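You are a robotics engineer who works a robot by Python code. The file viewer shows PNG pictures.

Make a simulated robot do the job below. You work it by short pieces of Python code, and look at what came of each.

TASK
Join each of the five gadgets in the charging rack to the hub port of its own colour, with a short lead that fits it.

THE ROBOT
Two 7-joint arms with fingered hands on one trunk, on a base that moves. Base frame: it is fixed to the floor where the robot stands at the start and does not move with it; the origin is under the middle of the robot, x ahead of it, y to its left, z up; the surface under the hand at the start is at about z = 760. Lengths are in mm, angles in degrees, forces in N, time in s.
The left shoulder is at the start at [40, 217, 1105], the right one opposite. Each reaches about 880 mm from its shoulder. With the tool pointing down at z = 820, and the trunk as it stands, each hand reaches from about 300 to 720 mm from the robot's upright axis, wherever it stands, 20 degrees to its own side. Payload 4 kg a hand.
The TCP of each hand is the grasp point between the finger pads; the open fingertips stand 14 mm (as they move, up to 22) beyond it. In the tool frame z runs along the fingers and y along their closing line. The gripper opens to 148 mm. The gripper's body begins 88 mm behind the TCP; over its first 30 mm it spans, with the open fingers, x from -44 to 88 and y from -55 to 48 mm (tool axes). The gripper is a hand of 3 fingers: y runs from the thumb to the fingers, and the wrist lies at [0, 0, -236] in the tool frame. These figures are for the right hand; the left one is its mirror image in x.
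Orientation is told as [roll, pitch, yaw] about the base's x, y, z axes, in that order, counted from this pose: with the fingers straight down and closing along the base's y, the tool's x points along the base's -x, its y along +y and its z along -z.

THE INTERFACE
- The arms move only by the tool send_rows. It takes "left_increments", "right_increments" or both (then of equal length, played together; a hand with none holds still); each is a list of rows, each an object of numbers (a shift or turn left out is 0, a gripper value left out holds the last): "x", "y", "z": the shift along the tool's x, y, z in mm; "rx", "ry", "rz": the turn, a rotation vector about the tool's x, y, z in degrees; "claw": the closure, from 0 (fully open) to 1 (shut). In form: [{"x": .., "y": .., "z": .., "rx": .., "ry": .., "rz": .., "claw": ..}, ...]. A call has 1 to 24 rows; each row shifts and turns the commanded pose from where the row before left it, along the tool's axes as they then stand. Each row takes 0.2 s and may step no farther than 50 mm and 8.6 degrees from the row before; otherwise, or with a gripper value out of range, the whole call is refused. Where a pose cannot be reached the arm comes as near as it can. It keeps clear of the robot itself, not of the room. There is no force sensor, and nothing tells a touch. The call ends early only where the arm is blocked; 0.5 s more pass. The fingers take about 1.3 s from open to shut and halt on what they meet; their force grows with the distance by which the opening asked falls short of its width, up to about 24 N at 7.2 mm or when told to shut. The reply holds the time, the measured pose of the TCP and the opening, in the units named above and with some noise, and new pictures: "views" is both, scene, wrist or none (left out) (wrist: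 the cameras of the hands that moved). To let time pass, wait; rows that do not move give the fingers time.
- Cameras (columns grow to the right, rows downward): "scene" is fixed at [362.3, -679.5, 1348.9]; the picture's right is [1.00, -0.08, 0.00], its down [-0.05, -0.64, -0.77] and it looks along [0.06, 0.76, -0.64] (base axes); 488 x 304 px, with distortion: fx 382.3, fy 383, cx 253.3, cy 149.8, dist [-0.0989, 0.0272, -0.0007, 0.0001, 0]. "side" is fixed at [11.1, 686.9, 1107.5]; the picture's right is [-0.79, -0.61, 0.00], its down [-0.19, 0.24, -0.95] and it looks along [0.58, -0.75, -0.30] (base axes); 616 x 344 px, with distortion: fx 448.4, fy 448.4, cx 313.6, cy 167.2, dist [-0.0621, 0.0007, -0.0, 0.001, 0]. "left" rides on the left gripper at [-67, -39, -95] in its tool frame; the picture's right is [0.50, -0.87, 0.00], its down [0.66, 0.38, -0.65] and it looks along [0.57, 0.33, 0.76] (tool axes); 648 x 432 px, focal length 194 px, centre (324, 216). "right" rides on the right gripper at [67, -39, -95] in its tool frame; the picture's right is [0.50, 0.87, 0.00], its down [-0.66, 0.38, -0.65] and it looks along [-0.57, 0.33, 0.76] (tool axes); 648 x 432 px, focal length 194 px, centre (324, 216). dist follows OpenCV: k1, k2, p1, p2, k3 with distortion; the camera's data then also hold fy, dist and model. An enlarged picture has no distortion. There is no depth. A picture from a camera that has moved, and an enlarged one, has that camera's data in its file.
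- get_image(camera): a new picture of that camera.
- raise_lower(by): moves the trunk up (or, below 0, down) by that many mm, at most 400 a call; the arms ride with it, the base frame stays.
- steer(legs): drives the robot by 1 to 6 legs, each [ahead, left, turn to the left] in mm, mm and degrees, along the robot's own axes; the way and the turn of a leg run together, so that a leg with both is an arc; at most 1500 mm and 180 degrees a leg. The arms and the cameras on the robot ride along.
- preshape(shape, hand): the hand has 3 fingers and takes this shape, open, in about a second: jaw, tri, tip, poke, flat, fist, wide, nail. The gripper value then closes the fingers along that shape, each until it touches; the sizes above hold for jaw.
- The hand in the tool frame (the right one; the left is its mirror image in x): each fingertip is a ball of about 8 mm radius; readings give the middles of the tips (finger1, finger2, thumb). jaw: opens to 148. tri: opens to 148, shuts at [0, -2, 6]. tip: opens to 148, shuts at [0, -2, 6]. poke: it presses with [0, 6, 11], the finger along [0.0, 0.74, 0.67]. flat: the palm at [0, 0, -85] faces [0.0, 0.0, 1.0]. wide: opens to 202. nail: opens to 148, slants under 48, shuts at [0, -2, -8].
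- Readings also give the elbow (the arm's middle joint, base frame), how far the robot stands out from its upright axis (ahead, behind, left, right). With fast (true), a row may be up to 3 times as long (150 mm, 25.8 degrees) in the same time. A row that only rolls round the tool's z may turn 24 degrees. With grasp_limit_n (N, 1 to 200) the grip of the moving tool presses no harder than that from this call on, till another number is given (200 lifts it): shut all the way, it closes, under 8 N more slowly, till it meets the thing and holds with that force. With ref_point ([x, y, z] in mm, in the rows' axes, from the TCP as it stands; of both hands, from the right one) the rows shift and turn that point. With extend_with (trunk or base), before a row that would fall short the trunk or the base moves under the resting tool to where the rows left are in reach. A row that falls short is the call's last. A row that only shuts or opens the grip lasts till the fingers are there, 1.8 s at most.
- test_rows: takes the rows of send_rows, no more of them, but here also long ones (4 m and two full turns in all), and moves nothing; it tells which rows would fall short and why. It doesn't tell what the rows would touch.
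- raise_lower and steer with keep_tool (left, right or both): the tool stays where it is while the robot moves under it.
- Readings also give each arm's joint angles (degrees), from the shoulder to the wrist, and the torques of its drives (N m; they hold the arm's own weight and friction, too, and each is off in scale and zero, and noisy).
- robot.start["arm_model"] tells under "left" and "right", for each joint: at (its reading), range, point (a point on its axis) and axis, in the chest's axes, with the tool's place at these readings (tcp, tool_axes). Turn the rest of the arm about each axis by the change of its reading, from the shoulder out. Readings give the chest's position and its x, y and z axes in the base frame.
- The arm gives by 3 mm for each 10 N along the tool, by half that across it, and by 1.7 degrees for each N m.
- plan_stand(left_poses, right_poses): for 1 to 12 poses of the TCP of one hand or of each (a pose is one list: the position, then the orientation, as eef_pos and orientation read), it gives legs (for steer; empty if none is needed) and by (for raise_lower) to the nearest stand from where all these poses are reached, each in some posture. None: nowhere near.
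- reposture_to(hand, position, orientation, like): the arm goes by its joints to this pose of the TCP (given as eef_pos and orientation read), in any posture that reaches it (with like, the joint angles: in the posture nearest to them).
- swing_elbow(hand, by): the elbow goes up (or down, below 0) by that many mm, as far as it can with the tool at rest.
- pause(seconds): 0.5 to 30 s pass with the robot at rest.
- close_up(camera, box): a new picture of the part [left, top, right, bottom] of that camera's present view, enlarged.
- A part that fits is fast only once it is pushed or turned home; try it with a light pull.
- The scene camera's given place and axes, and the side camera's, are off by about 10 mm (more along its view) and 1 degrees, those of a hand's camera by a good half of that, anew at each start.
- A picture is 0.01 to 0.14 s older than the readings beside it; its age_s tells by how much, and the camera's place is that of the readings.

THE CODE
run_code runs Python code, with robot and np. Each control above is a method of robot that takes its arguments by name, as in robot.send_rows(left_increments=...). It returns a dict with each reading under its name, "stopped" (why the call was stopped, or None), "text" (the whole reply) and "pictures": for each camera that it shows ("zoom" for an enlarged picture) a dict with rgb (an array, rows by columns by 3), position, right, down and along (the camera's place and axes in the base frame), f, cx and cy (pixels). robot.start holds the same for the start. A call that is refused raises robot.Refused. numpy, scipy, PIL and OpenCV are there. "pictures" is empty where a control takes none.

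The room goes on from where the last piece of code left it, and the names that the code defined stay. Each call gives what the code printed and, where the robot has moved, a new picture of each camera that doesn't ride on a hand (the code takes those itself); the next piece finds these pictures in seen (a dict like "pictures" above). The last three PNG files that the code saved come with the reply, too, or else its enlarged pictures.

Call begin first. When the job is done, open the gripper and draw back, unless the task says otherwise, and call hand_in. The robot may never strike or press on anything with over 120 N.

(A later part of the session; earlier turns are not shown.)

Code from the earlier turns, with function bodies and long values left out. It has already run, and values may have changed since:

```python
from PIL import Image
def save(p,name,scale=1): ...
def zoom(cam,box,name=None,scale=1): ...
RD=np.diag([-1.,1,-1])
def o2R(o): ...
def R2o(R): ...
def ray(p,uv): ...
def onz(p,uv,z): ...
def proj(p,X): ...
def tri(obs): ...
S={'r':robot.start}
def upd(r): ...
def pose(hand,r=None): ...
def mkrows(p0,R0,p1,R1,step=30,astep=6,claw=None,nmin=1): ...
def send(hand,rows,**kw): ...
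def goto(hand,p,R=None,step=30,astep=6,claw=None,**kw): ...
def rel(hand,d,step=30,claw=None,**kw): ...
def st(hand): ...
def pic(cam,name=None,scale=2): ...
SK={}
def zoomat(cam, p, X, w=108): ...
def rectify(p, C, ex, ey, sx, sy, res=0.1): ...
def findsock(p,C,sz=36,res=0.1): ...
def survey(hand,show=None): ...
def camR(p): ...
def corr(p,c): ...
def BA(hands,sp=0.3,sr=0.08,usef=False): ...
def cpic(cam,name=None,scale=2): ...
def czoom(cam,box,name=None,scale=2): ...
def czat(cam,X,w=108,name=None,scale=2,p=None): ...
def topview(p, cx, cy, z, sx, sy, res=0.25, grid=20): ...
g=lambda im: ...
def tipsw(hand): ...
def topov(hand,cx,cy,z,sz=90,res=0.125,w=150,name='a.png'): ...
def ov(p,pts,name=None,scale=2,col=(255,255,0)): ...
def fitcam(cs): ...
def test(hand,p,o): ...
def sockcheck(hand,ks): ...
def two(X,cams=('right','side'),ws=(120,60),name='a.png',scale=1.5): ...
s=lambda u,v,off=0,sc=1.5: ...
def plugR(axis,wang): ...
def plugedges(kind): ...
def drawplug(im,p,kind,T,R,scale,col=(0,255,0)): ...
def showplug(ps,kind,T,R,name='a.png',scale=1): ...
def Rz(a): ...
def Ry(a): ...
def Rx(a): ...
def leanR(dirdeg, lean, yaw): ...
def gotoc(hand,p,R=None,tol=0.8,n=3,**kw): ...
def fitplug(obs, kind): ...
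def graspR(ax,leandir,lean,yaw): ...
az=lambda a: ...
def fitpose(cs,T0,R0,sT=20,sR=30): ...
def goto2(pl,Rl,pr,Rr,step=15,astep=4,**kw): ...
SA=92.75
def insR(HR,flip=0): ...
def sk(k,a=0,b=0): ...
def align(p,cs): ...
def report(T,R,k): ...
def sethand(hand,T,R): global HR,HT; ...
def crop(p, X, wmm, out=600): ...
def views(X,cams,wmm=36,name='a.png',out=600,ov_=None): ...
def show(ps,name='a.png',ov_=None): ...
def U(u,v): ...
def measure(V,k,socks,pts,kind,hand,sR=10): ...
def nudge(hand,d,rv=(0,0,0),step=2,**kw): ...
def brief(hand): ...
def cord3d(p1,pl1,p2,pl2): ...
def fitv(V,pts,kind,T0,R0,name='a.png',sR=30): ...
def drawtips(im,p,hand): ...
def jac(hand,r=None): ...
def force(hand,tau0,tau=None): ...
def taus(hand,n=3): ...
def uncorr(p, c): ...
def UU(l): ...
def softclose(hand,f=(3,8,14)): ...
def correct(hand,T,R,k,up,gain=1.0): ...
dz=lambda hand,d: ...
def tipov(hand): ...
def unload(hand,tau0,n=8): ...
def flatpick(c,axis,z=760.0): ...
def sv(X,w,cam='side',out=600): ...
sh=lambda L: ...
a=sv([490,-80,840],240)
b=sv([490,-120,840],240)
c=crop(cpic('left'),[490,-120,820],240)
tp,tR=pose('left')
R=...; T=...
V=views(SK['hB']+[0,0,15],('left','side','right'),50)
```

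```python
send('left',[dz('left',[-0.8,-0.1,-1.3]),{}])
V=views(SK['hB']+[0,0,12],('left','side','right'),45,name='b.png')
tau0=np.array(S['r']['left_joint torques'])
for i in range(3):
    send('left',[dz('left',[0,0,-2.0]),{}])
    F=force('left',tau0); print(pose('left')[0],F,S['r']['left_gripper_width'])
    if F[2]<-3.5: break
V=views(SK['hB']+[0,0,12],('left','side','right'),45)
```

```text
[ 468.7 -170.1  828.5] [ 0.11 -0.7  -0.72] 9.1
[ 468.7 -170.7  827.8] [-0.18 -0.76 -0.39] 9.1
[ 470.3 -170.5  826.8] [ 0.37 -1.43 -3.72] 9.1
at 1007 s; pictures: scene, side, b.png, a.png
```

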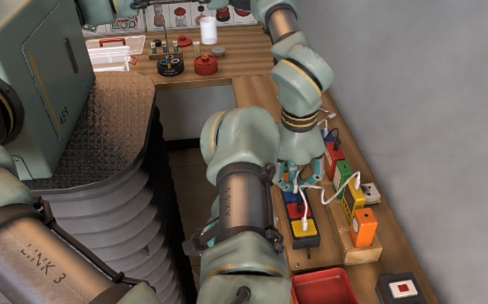

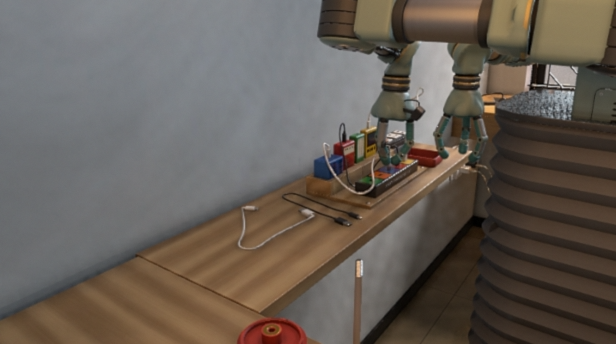

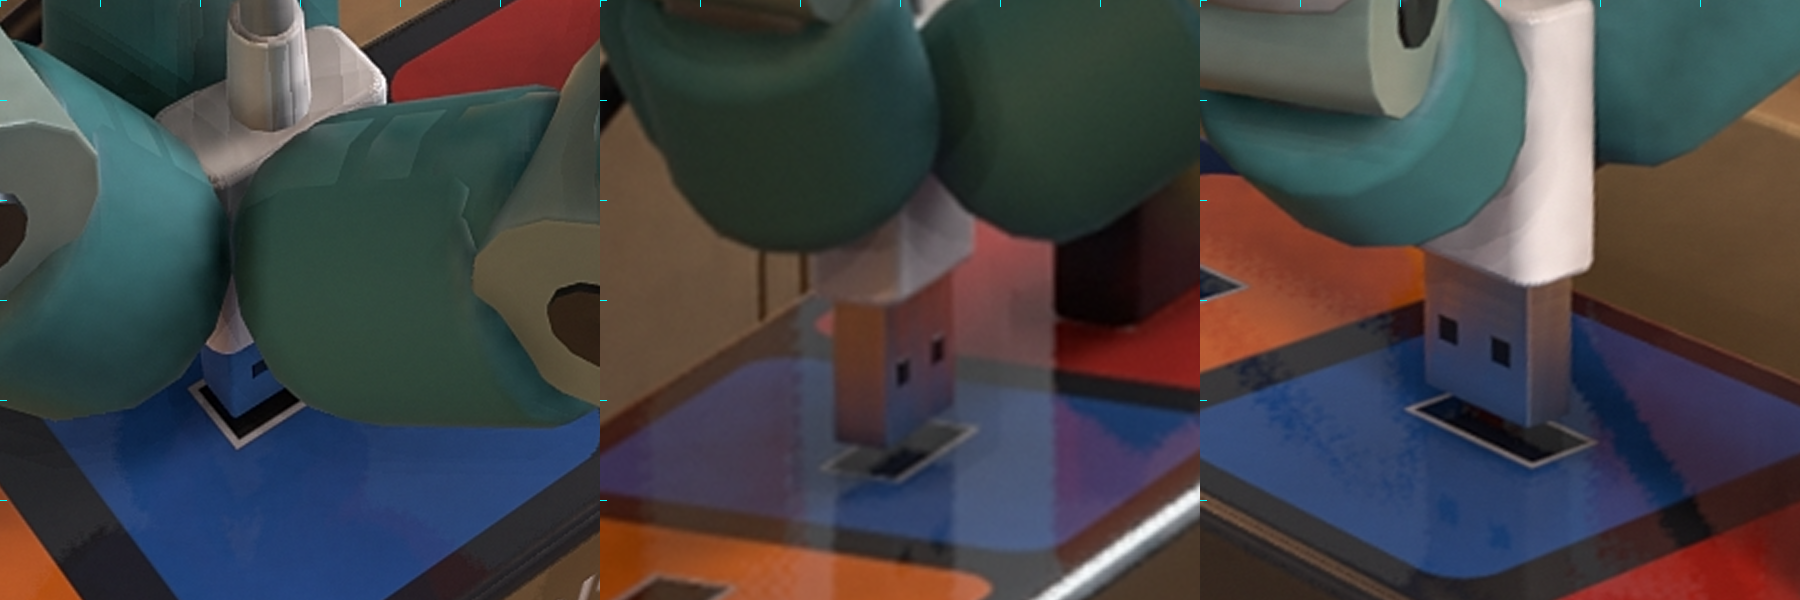

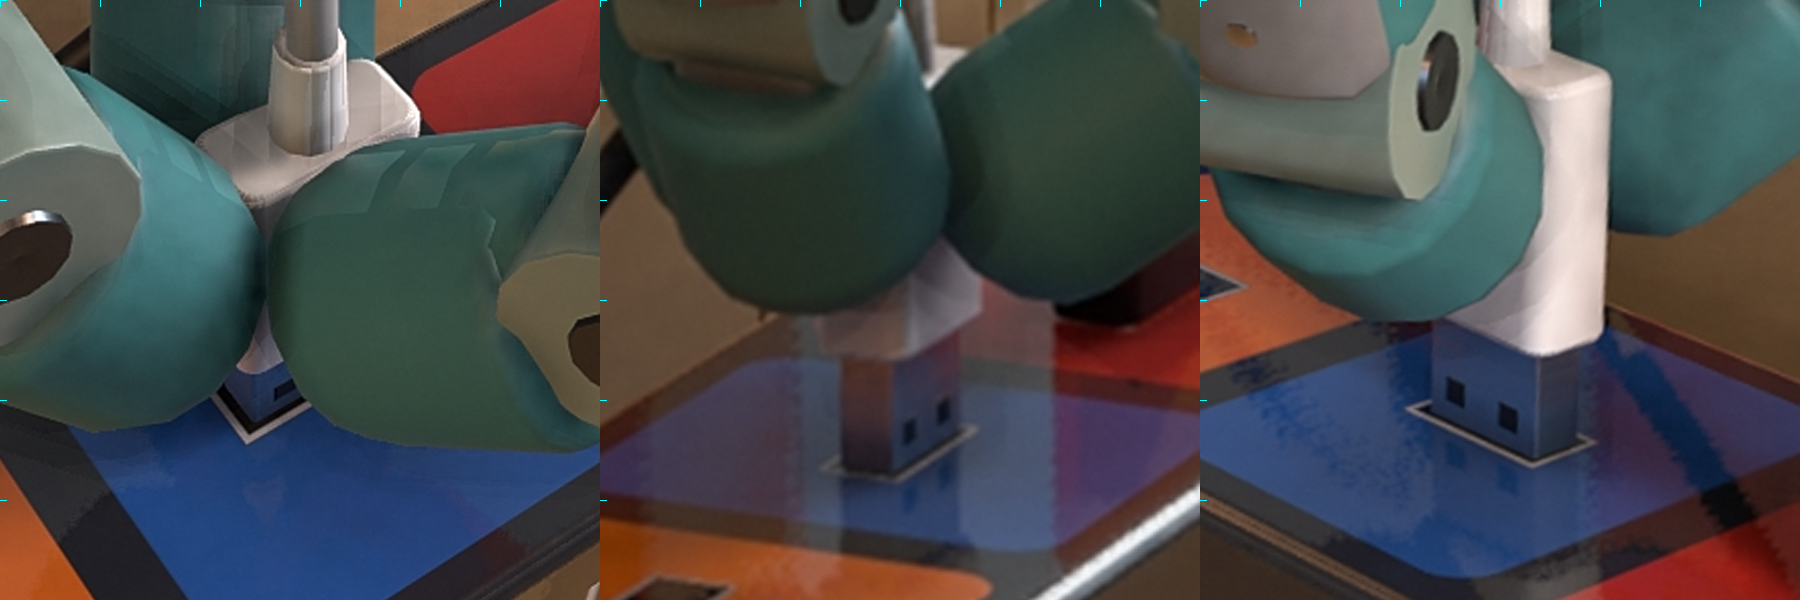

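```python
send('left',[dz('left',[-0.2,0.8,-1.5]),{},dz('left',[0,0,-1.5]),{}]); print(pose('left')[0],force('left',tau0))
send('left',[{'claw':0.97},{}],grasp_limit_n=16)
for i in range(4):
    send('left',[dz('left',[0,0,-2.0]),{}])
    F=force('left',tau0); print(pose('left')[0],F,S['r']['left_gripper_width'])
    if F[2]<-11: break
print(S['r']['left_fingertips'])
V=views(SK['hB']+[0,0,12],('left','side','right'),45)
```

```text
[ 469.4 -169.7  823.7] [ 0.55 -1.08 -5.27]
[ 469.7 -170.8  823.7] [ 0.32 -0.59 -4.61] 8.2
[ 469.4 -170.1  822.1] [ 0.04 -0.62 -6.11] 7.9
[ 468.4 -170.7  821.4] [ 0.11 -1.16 -9.72] 8.0
[ 469.7 -169.5  819.4] [  0.58  -1.98 -12.52] 8.1
[[-9.2, 3.6, 3.8], [8.5, 4.3, 4.0], [0.4, -8.0, 3.8]]
at 1011 s; pictures: scene, side, a.png
```

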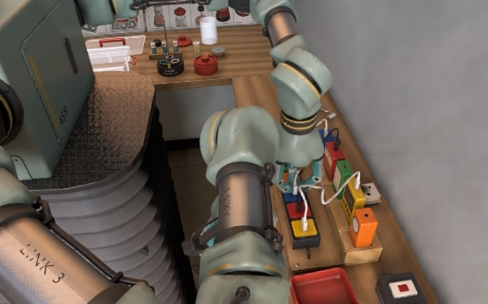

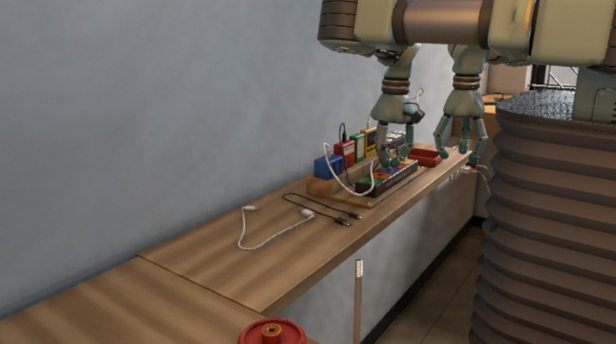

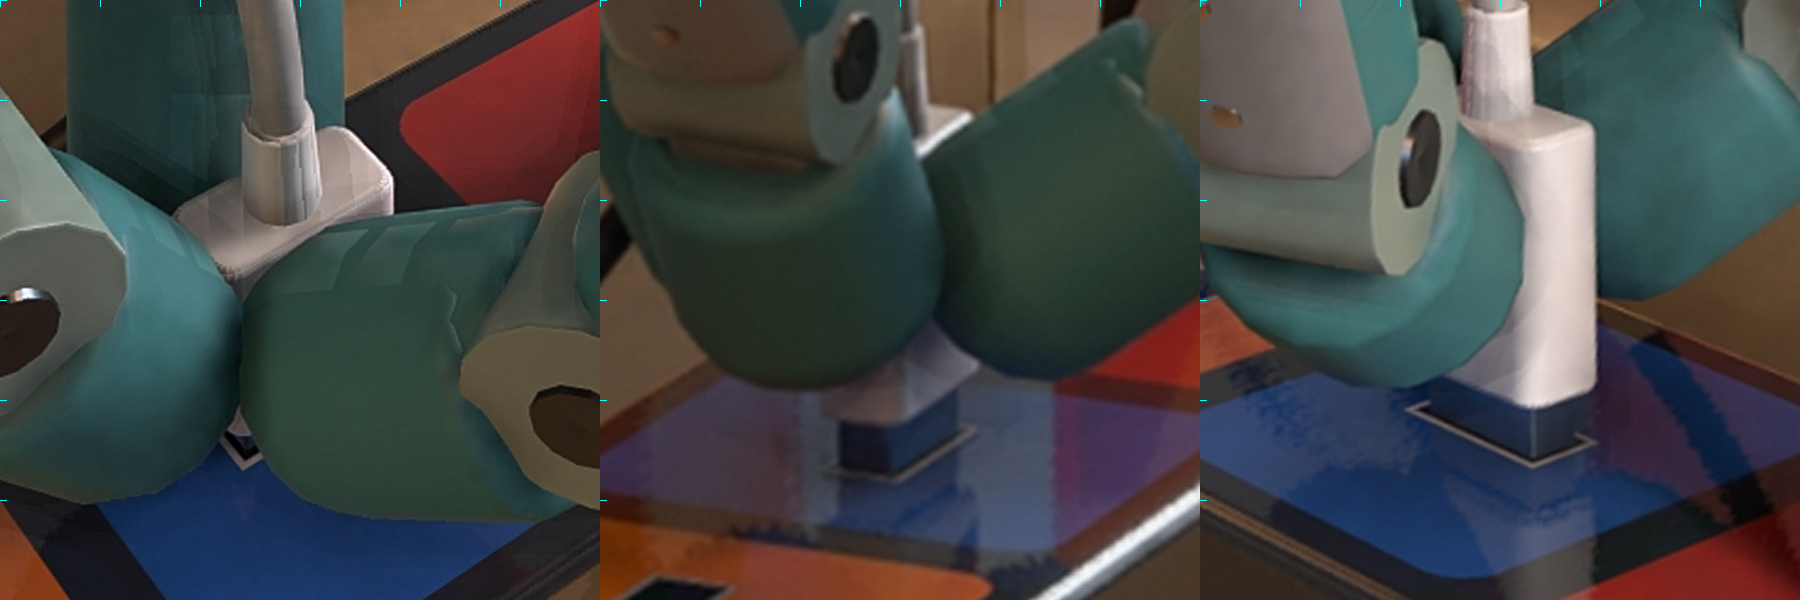

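```python
send('left',[{'claw':0.995},{}],grasp_limit_n=21)
for i in range(5):
    send('left',[dz('left',[0,0,-2.0]),{}])
    F=force('left',tau0); print(pose('left')[0],F,S['r']['left_gripper_width'])
    if F[2]<-18: break
print(S['r']['left_fingertips'])
V=views(SK['hB']+[0,0,12],('left','side','right'),45)
```

```text
[ 469.6 -169.9  819.1] [  1.29  -2.39 -14.29] 8.3
[ 469.  -169.1  814.2] [  0.79  -1.88 -10.7 ] 8.3
[ 469.3 -169.   813.8] [  1.3   -1.66 -13.03] 8.4
[ 469.7 -170.3  813.9] [  1.78  -2.59 -16.35] 9.0
[ 470.  -170.   813.2] [  1.16  -2.93 -20.3 ] 9.0
[[-8.0, 1.6, 4.4], [9.0, 3.7, 3.3], [0.0, -7.4, 3.7]]
at 1014 s; pictures: scene, side, a.png
```

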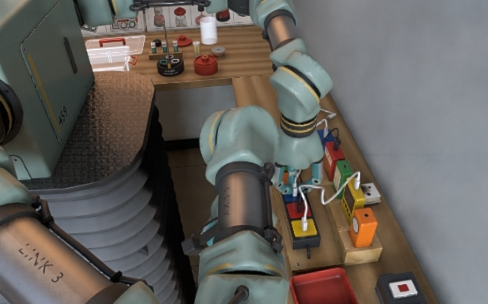

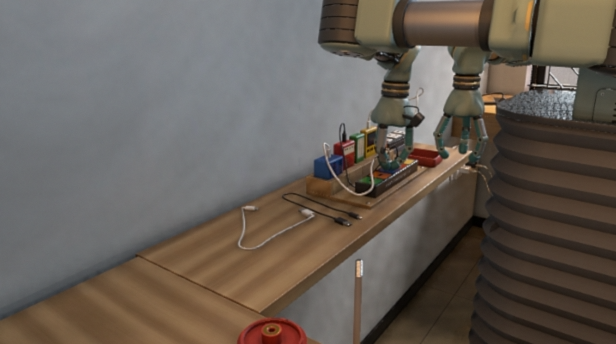

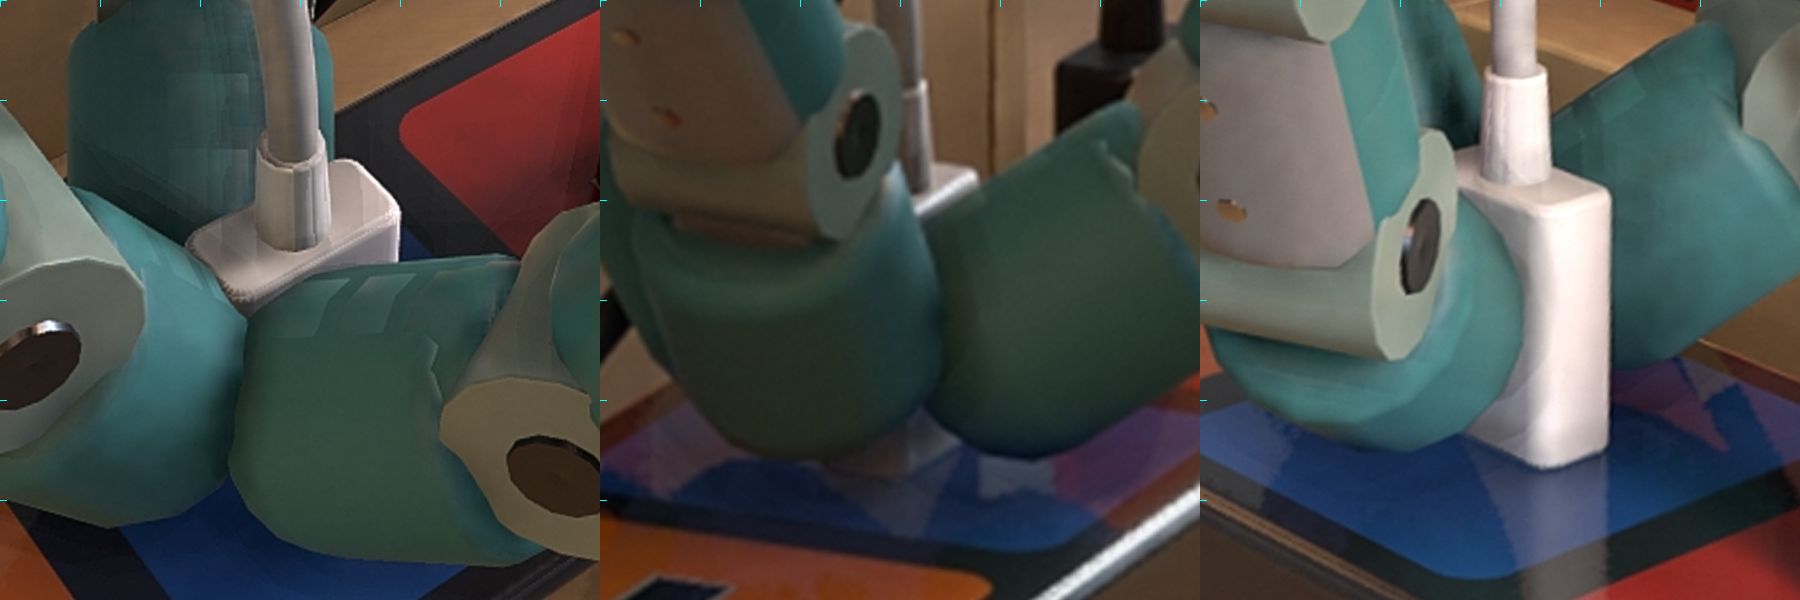

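```python
send('left',[dz('left',[-0.4,0.8,1.0]),{}])
unload('left',tau0)
send('left',[{'claw':0.85},{'claw':0.75},{'claw':0.7},{}]); upd(robot.pause(seconds=0.5))
V=views(SK['hB']+[0,-5,15],('left','side','right'),70)
V2=views([490,-140,840],('left','side','right'),220,name='b.png')
```

```text
unloaded [ 468.6 -167.9  813.6] [-2.06 -0.05 -2.52]
at 1020 s; pictures: scene, side, a.png, b.png
```

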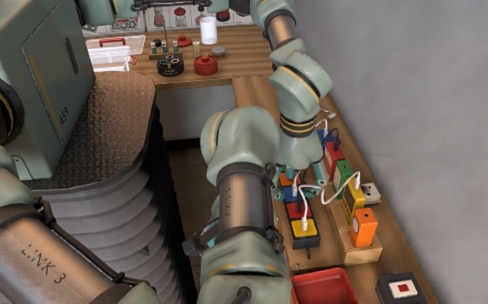

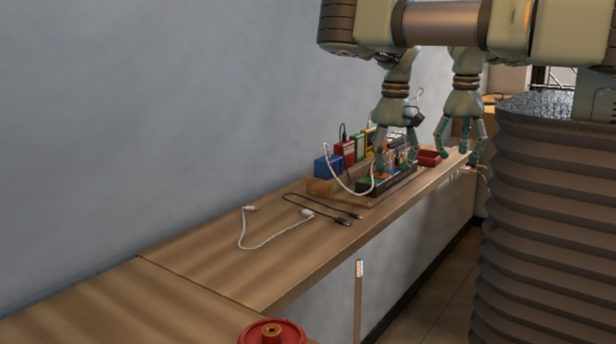

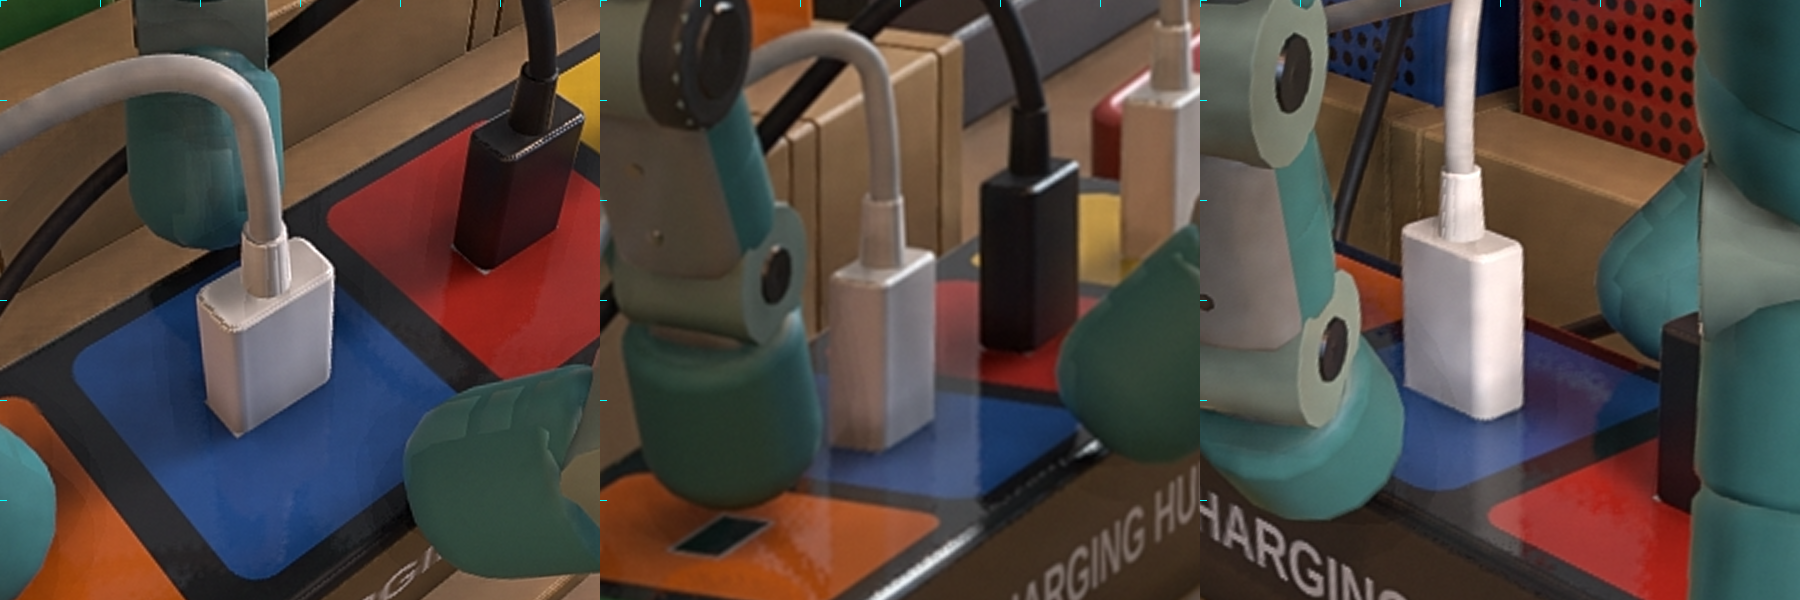

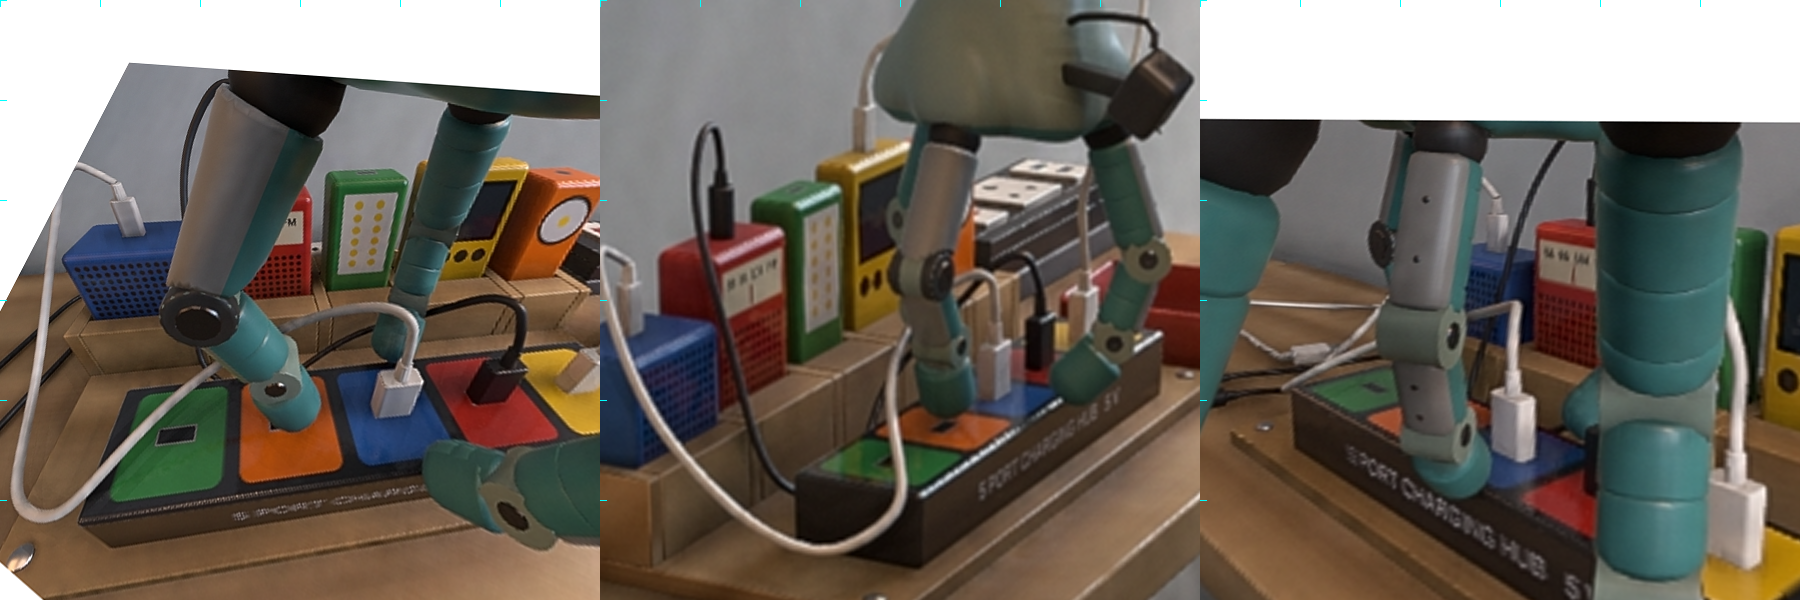

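```python
rel('left',[-3,2,40],step=8)
a=sv([490,-130,850],240)
rel('left',[0,5,60],step=10)
b=sv([490,-130,850],240); show([a,b],'b.png')
goto('left',[500,-110,975],Rz(170)@RD,step=15,claw=0.25)
V2=views([495,-100,820],('left','side'),200,out=800)
```

```text
at 1025 s; pictures: scene, side, b.png, a.png
```

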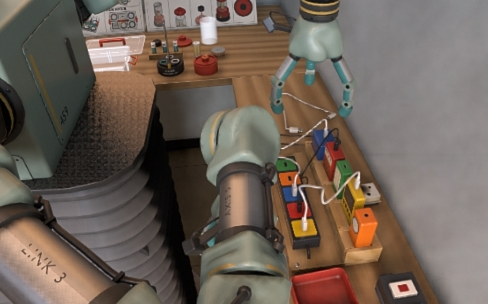

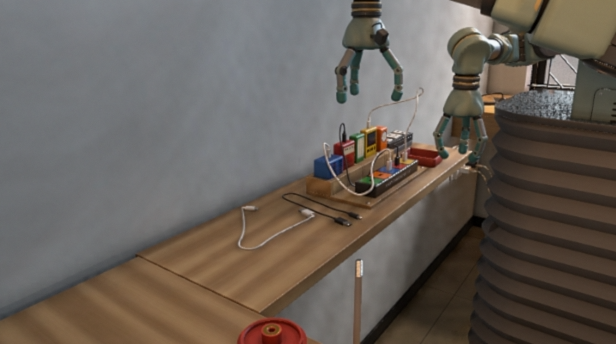

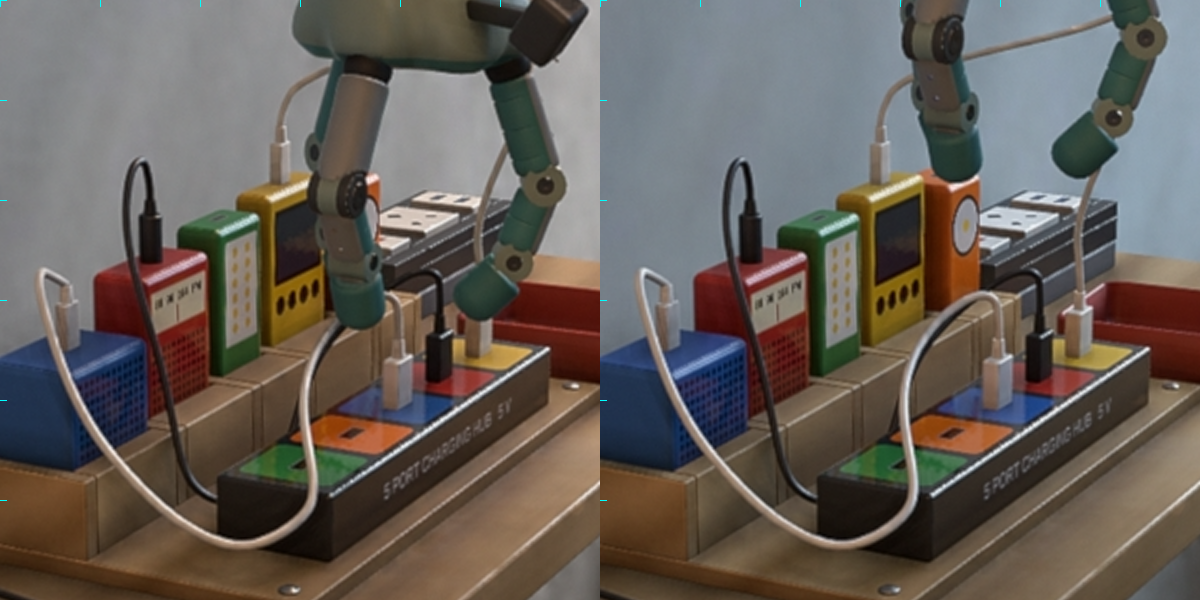

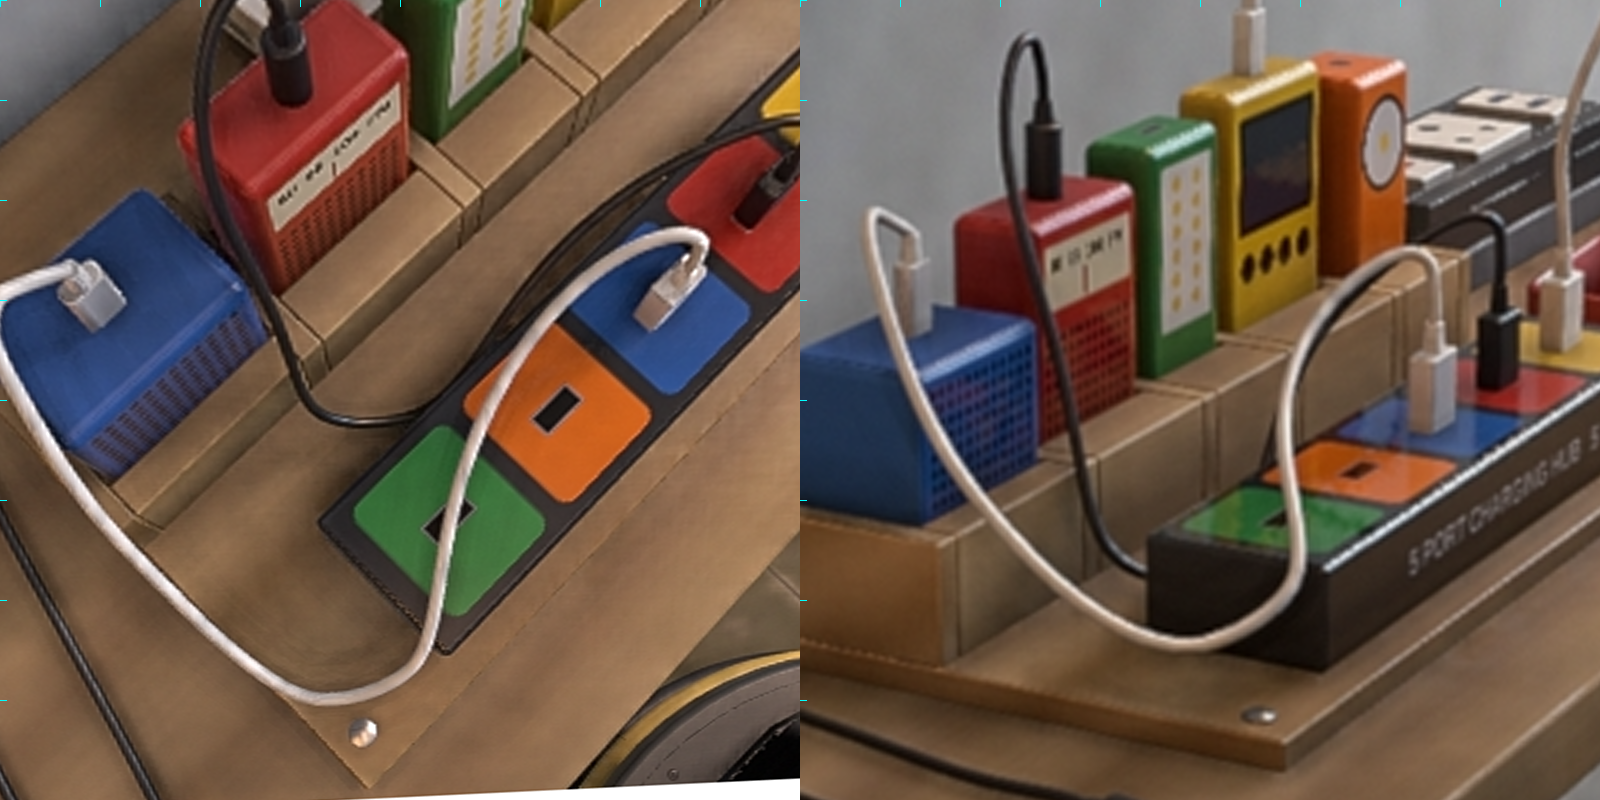

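```python
sh=lambda L:[(u-800,v) for u,v in L]
WC=cord3d(V2[1],sh([(1400,255),(1330,300),(1290,390),(1287,480),(1297,560),(1270,612),(1190,644),(1090,610),(990,510),(920,390)]),V2[0],[(700,240),(660,236),(570,290),(510,370),(465,470),(440,570),(425,650),(385,688),(320,700),(220,640),(110,530),(20,400)])
goto('right',[364,-345,900],step=20); goto('right',[380,-380,1040],step=25)
goto('left',[420,-50,960],Rz(90)@RD,step=20,astep=8,claw=0.35)
goto('left',[372,-52,860],Rz(90)@RD,step=15)
gotoc('left',np.array([370,-52,790.]),Rz(90)@RD,step=10)
print(tipsw('left'))
V2=views([470,-70,810],('left','side'),160)
```

```text
[600 255] [ 476.73 -169.96  843.67] 0.1
[530 300] [ 484.47 -146.71  836.04] 0.0
[490 390] [452.52 -71.54 837.32] 0.0
[487 480] [458.21 -80.26 811.21] 0.0
[497 560] [ 488.05 -137.14  767.21] 0.0
[470 612] [445.81 -51.38 788.95] 0.0
[390 644] [457.23 -34.24 784.22] 0.2
[290 610] [480.42 -27.12 790.4 ] 0.2
[190 510] [507.72 -26.   810.61] 0.2
[120 390] [530.02 -29.55 835.8 ] 0.1
[[ 339.08   -4.69  782.98]
 [ 339.78 -100.49  783.11]
 [ 423.98  -51.59  782.9 ]]
at 1038 s; pictures: scene, side, a.png
```

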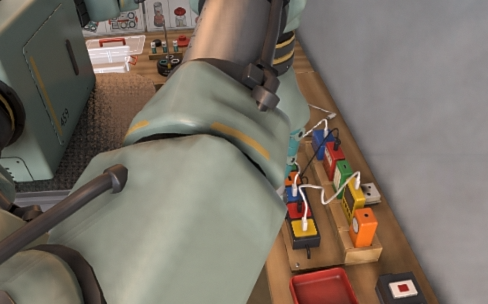

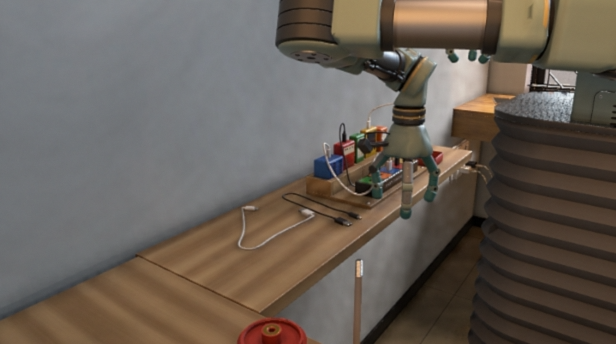

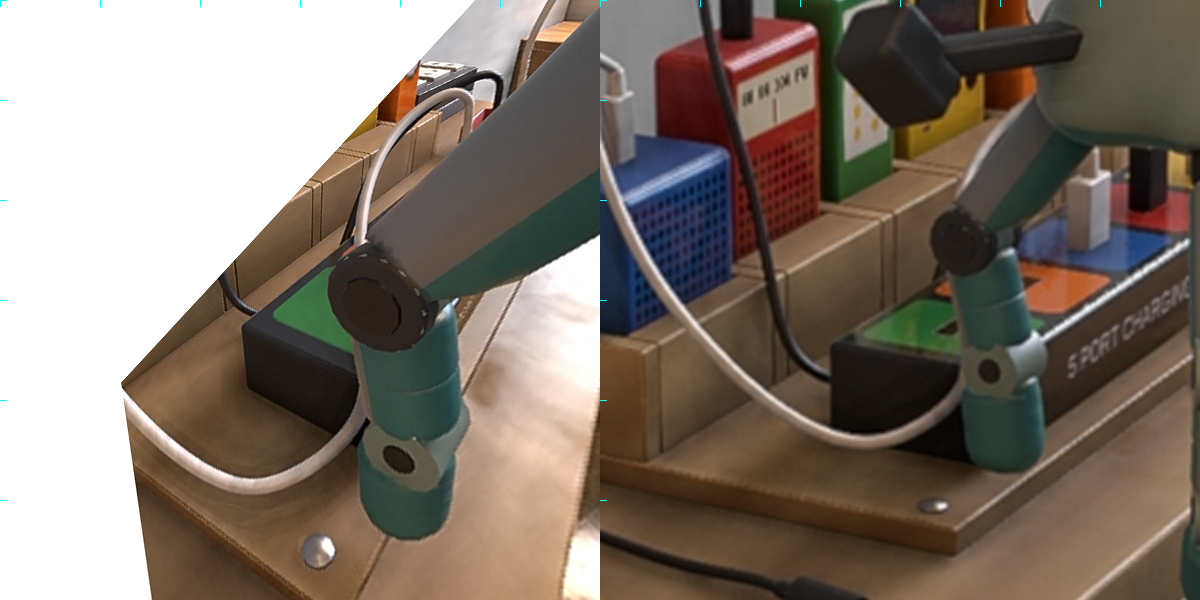

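```python
goto('left',[410,-50,790],Rg:=Rz(90)@RD,step=6); a=sv([490,-80,815],190)
goto('left',[446,-49,790],Rg,step=6); b=sv([490,-80,815],190); c=sv([490,-80,815],190,'scene')
show([a,b,c])
```

```text
at 1041 s; pictures: scene, side, a.png
```

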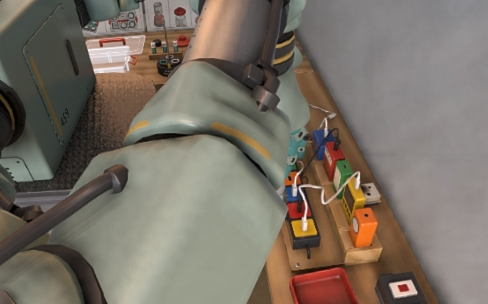

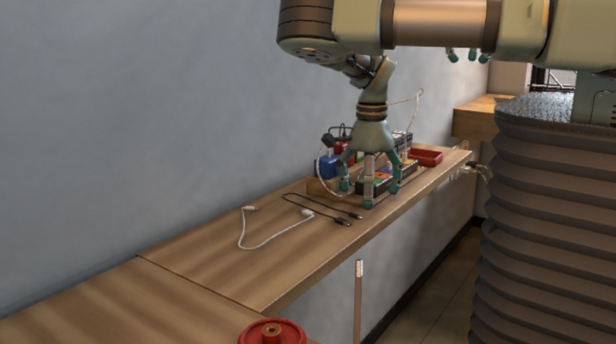

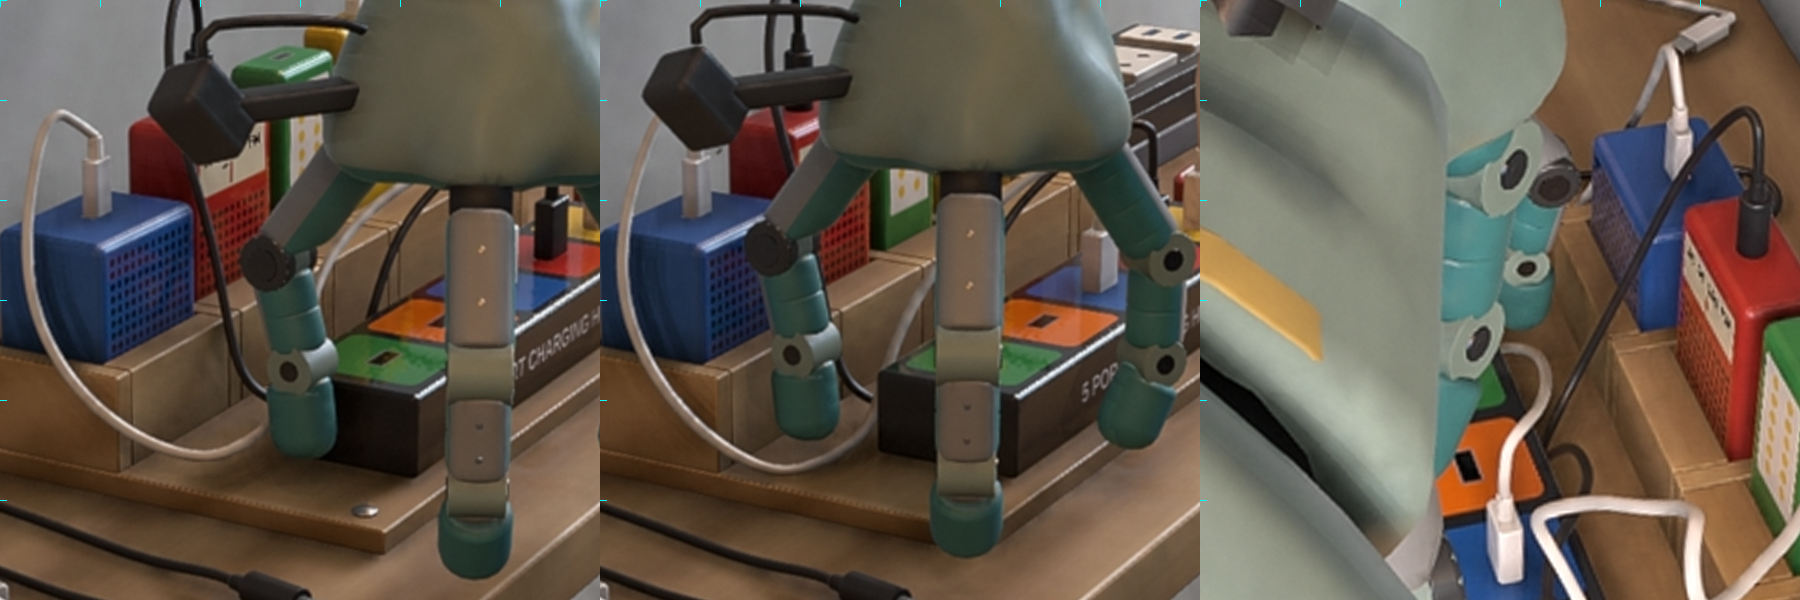

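```python
rel('left',[0,0,110],step=12)
goto('left',[490,-100,960],Rz(170)@RD,step=15,astep=8)
V2=views([495,-90,815],('left','side'),170,out=800)
```

```text
at 1046 s; pictures: scene, side, a.png
```

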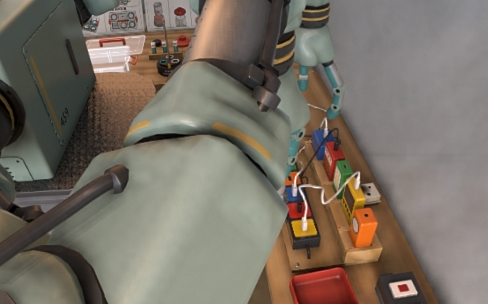

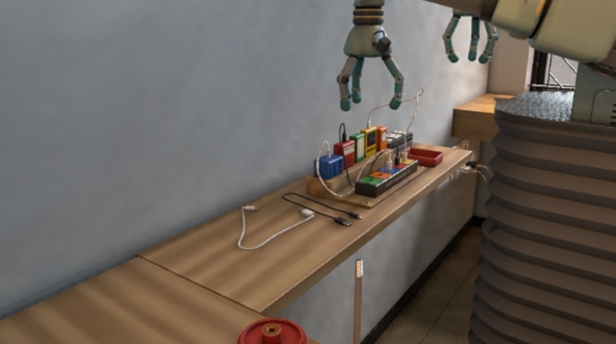

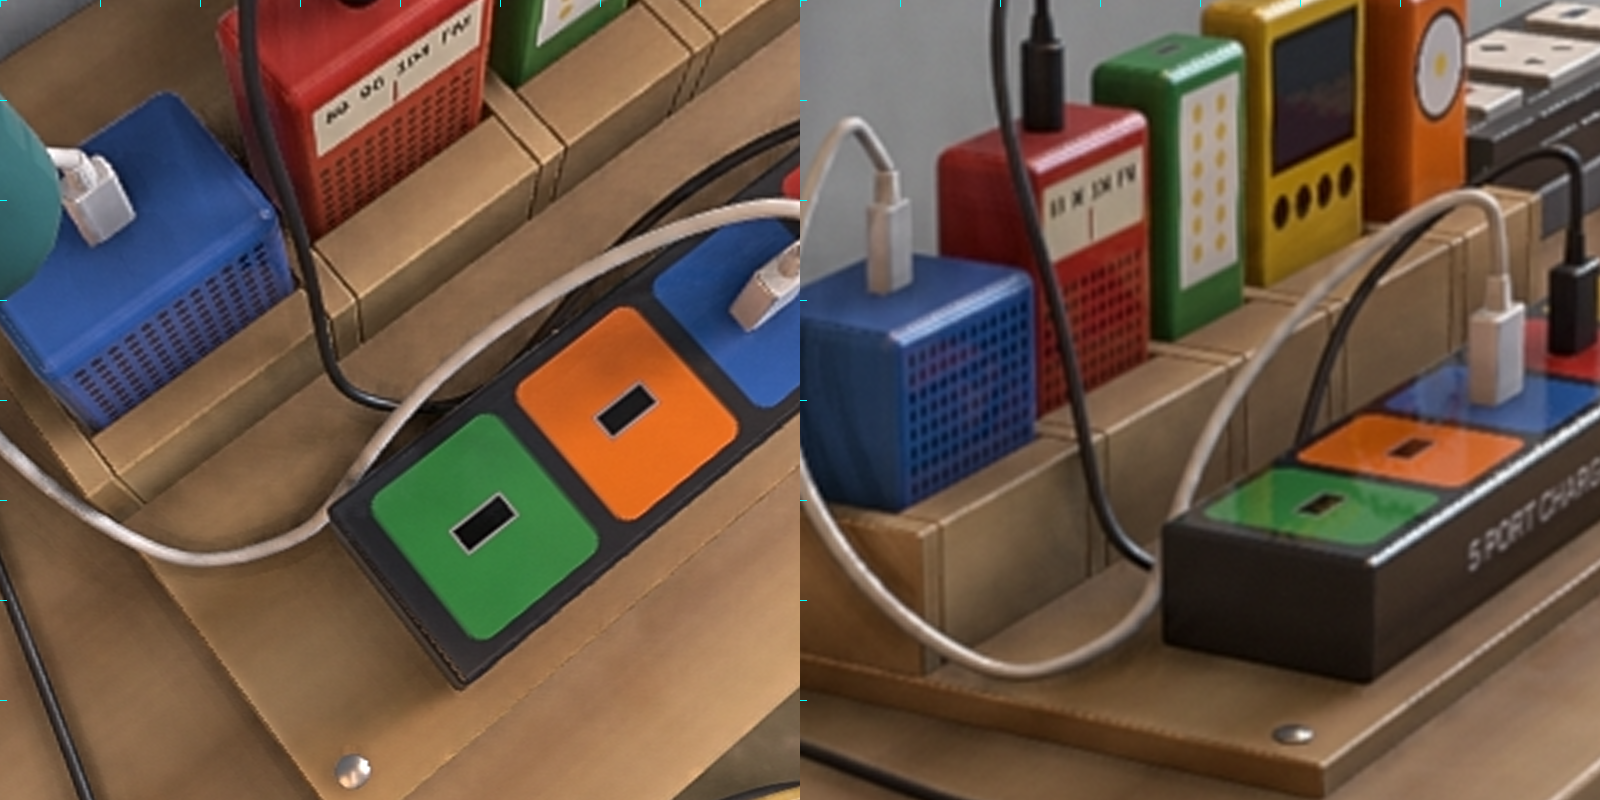

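```python
goto('left',[470,20,960],Rz(60)@RD,step=20,astep=8)
goto('left',[460,90,900],Rz(-66)@RD,step=20,astep=8)
p=cpic('left'); im=topview(p,510,120,765,260,280,0.35,20); Image.fromarray(im).save('b.png')
upd(robot.preshape(shape='nail',hand='left'))
send('left',[{'claw':0.81}],grasp_limit_n=5)
gotoc('left',np.array([438.2,56.5,792.]),Rz(-66)@RD,step=15)
topov('left',438,58,769)
print(pose('left')[0],tipsw('left'),S['r']['left_joint angles'])
```

```text
[440.1  55.7 791.9] [[458.05  42.19 800.54]
 [442.68  78.04 800.14]
 [419.66  46.47 799.52]] [102.0, 40.8, -122.8, 115.3, -113.8, 75.0, -104.5]
at 1061 s; pictures: scene, side, b.png, a.png
```

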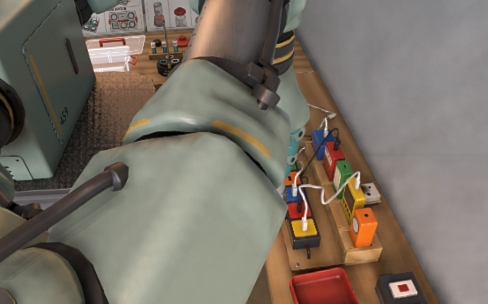

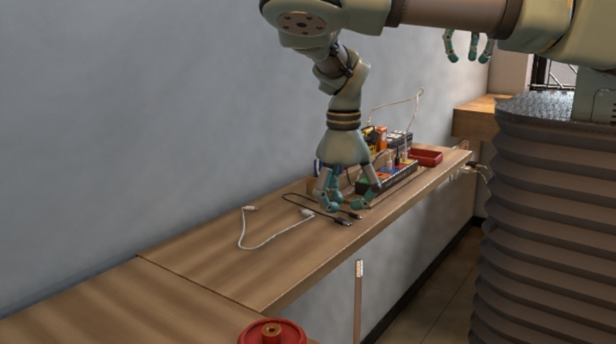

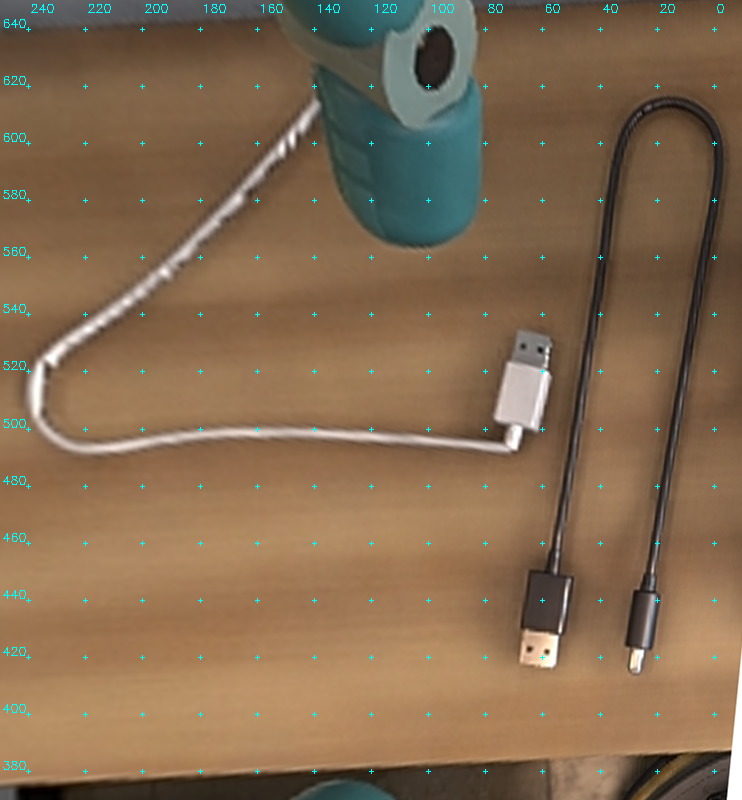

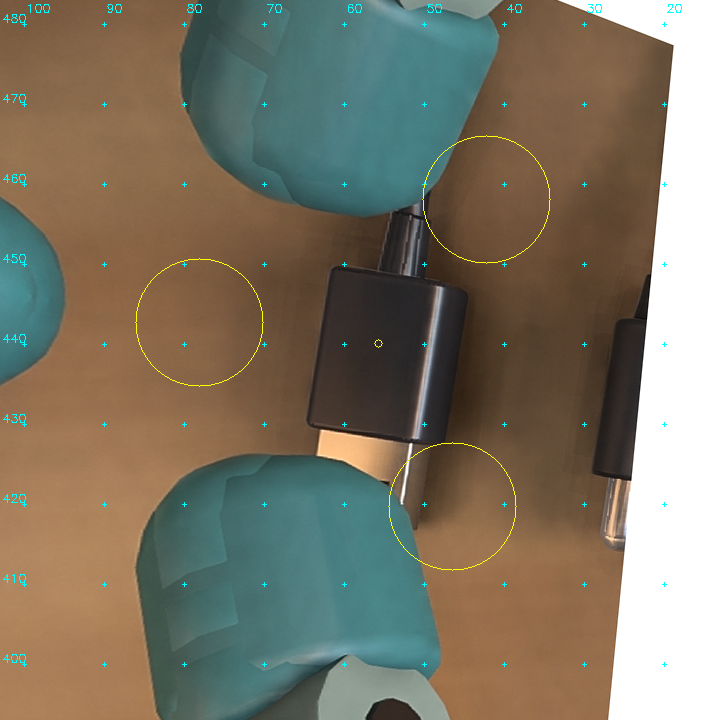

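```python
flatpick((438.0,56.6),-8)
V=views(pose('left')[0]+[0,0,5],('left','side'),70)
```

```text
[438.9  52.  765.2] [ 0.42 -0.33 -2.28]
[439.   54.  760.7] [ 0.14 -0.32 -2.43]
18.3 [[-15.2, 7.5, -8.6], [14.5, 8.4, -7.3], [0.1, -17.6, -8.9]]
17.9 [[-13.3, 7.9, -8.9], [14.5, 8.4, -7.3], [-0.2, -15.8, -9.3]]
at 1068 s; pictures: scene, side, a.png
```

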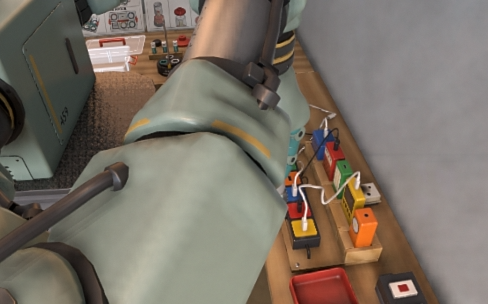

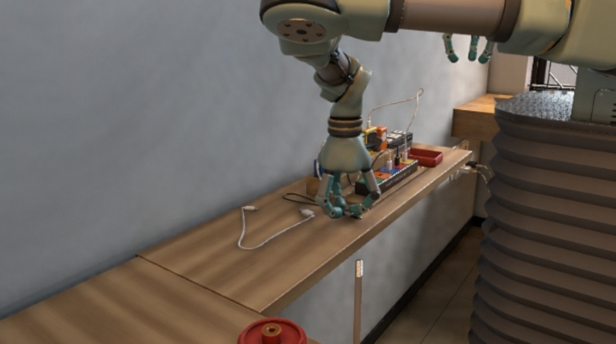

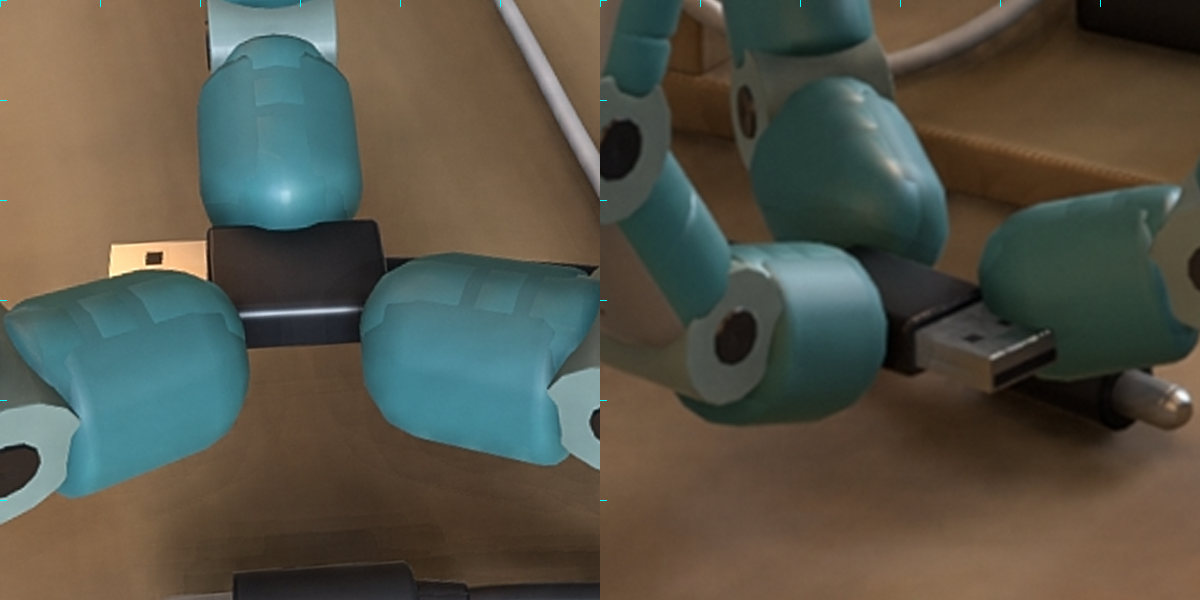

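```python
goto('left',[455,85,900],Rz(-62)@RD,step=10); a=sv([510,40,830],280)
goto('left',[445,85,1060],step=10); b=sv([510,40,850],300)
goto('left',[440,70,1180],step=10)
goto('left',[440,52,1240],Rz(-58)@RD,step=10); c=sv([510,40,880],300); show([a,b,c],'b.png')
goto('right',[450,-250,1060],leanR(270,10,10),claw=0.5,grasp_limit_n=20)
goto('right',[470,-100,995],leanR(270,22,0),claw=0.6)
upd(robot.pause(seconds=1))
V=views([503,38,930],('side','right'),120)
```

```text
at 1087 s; pictures: scene, side, b.png, a.png
```

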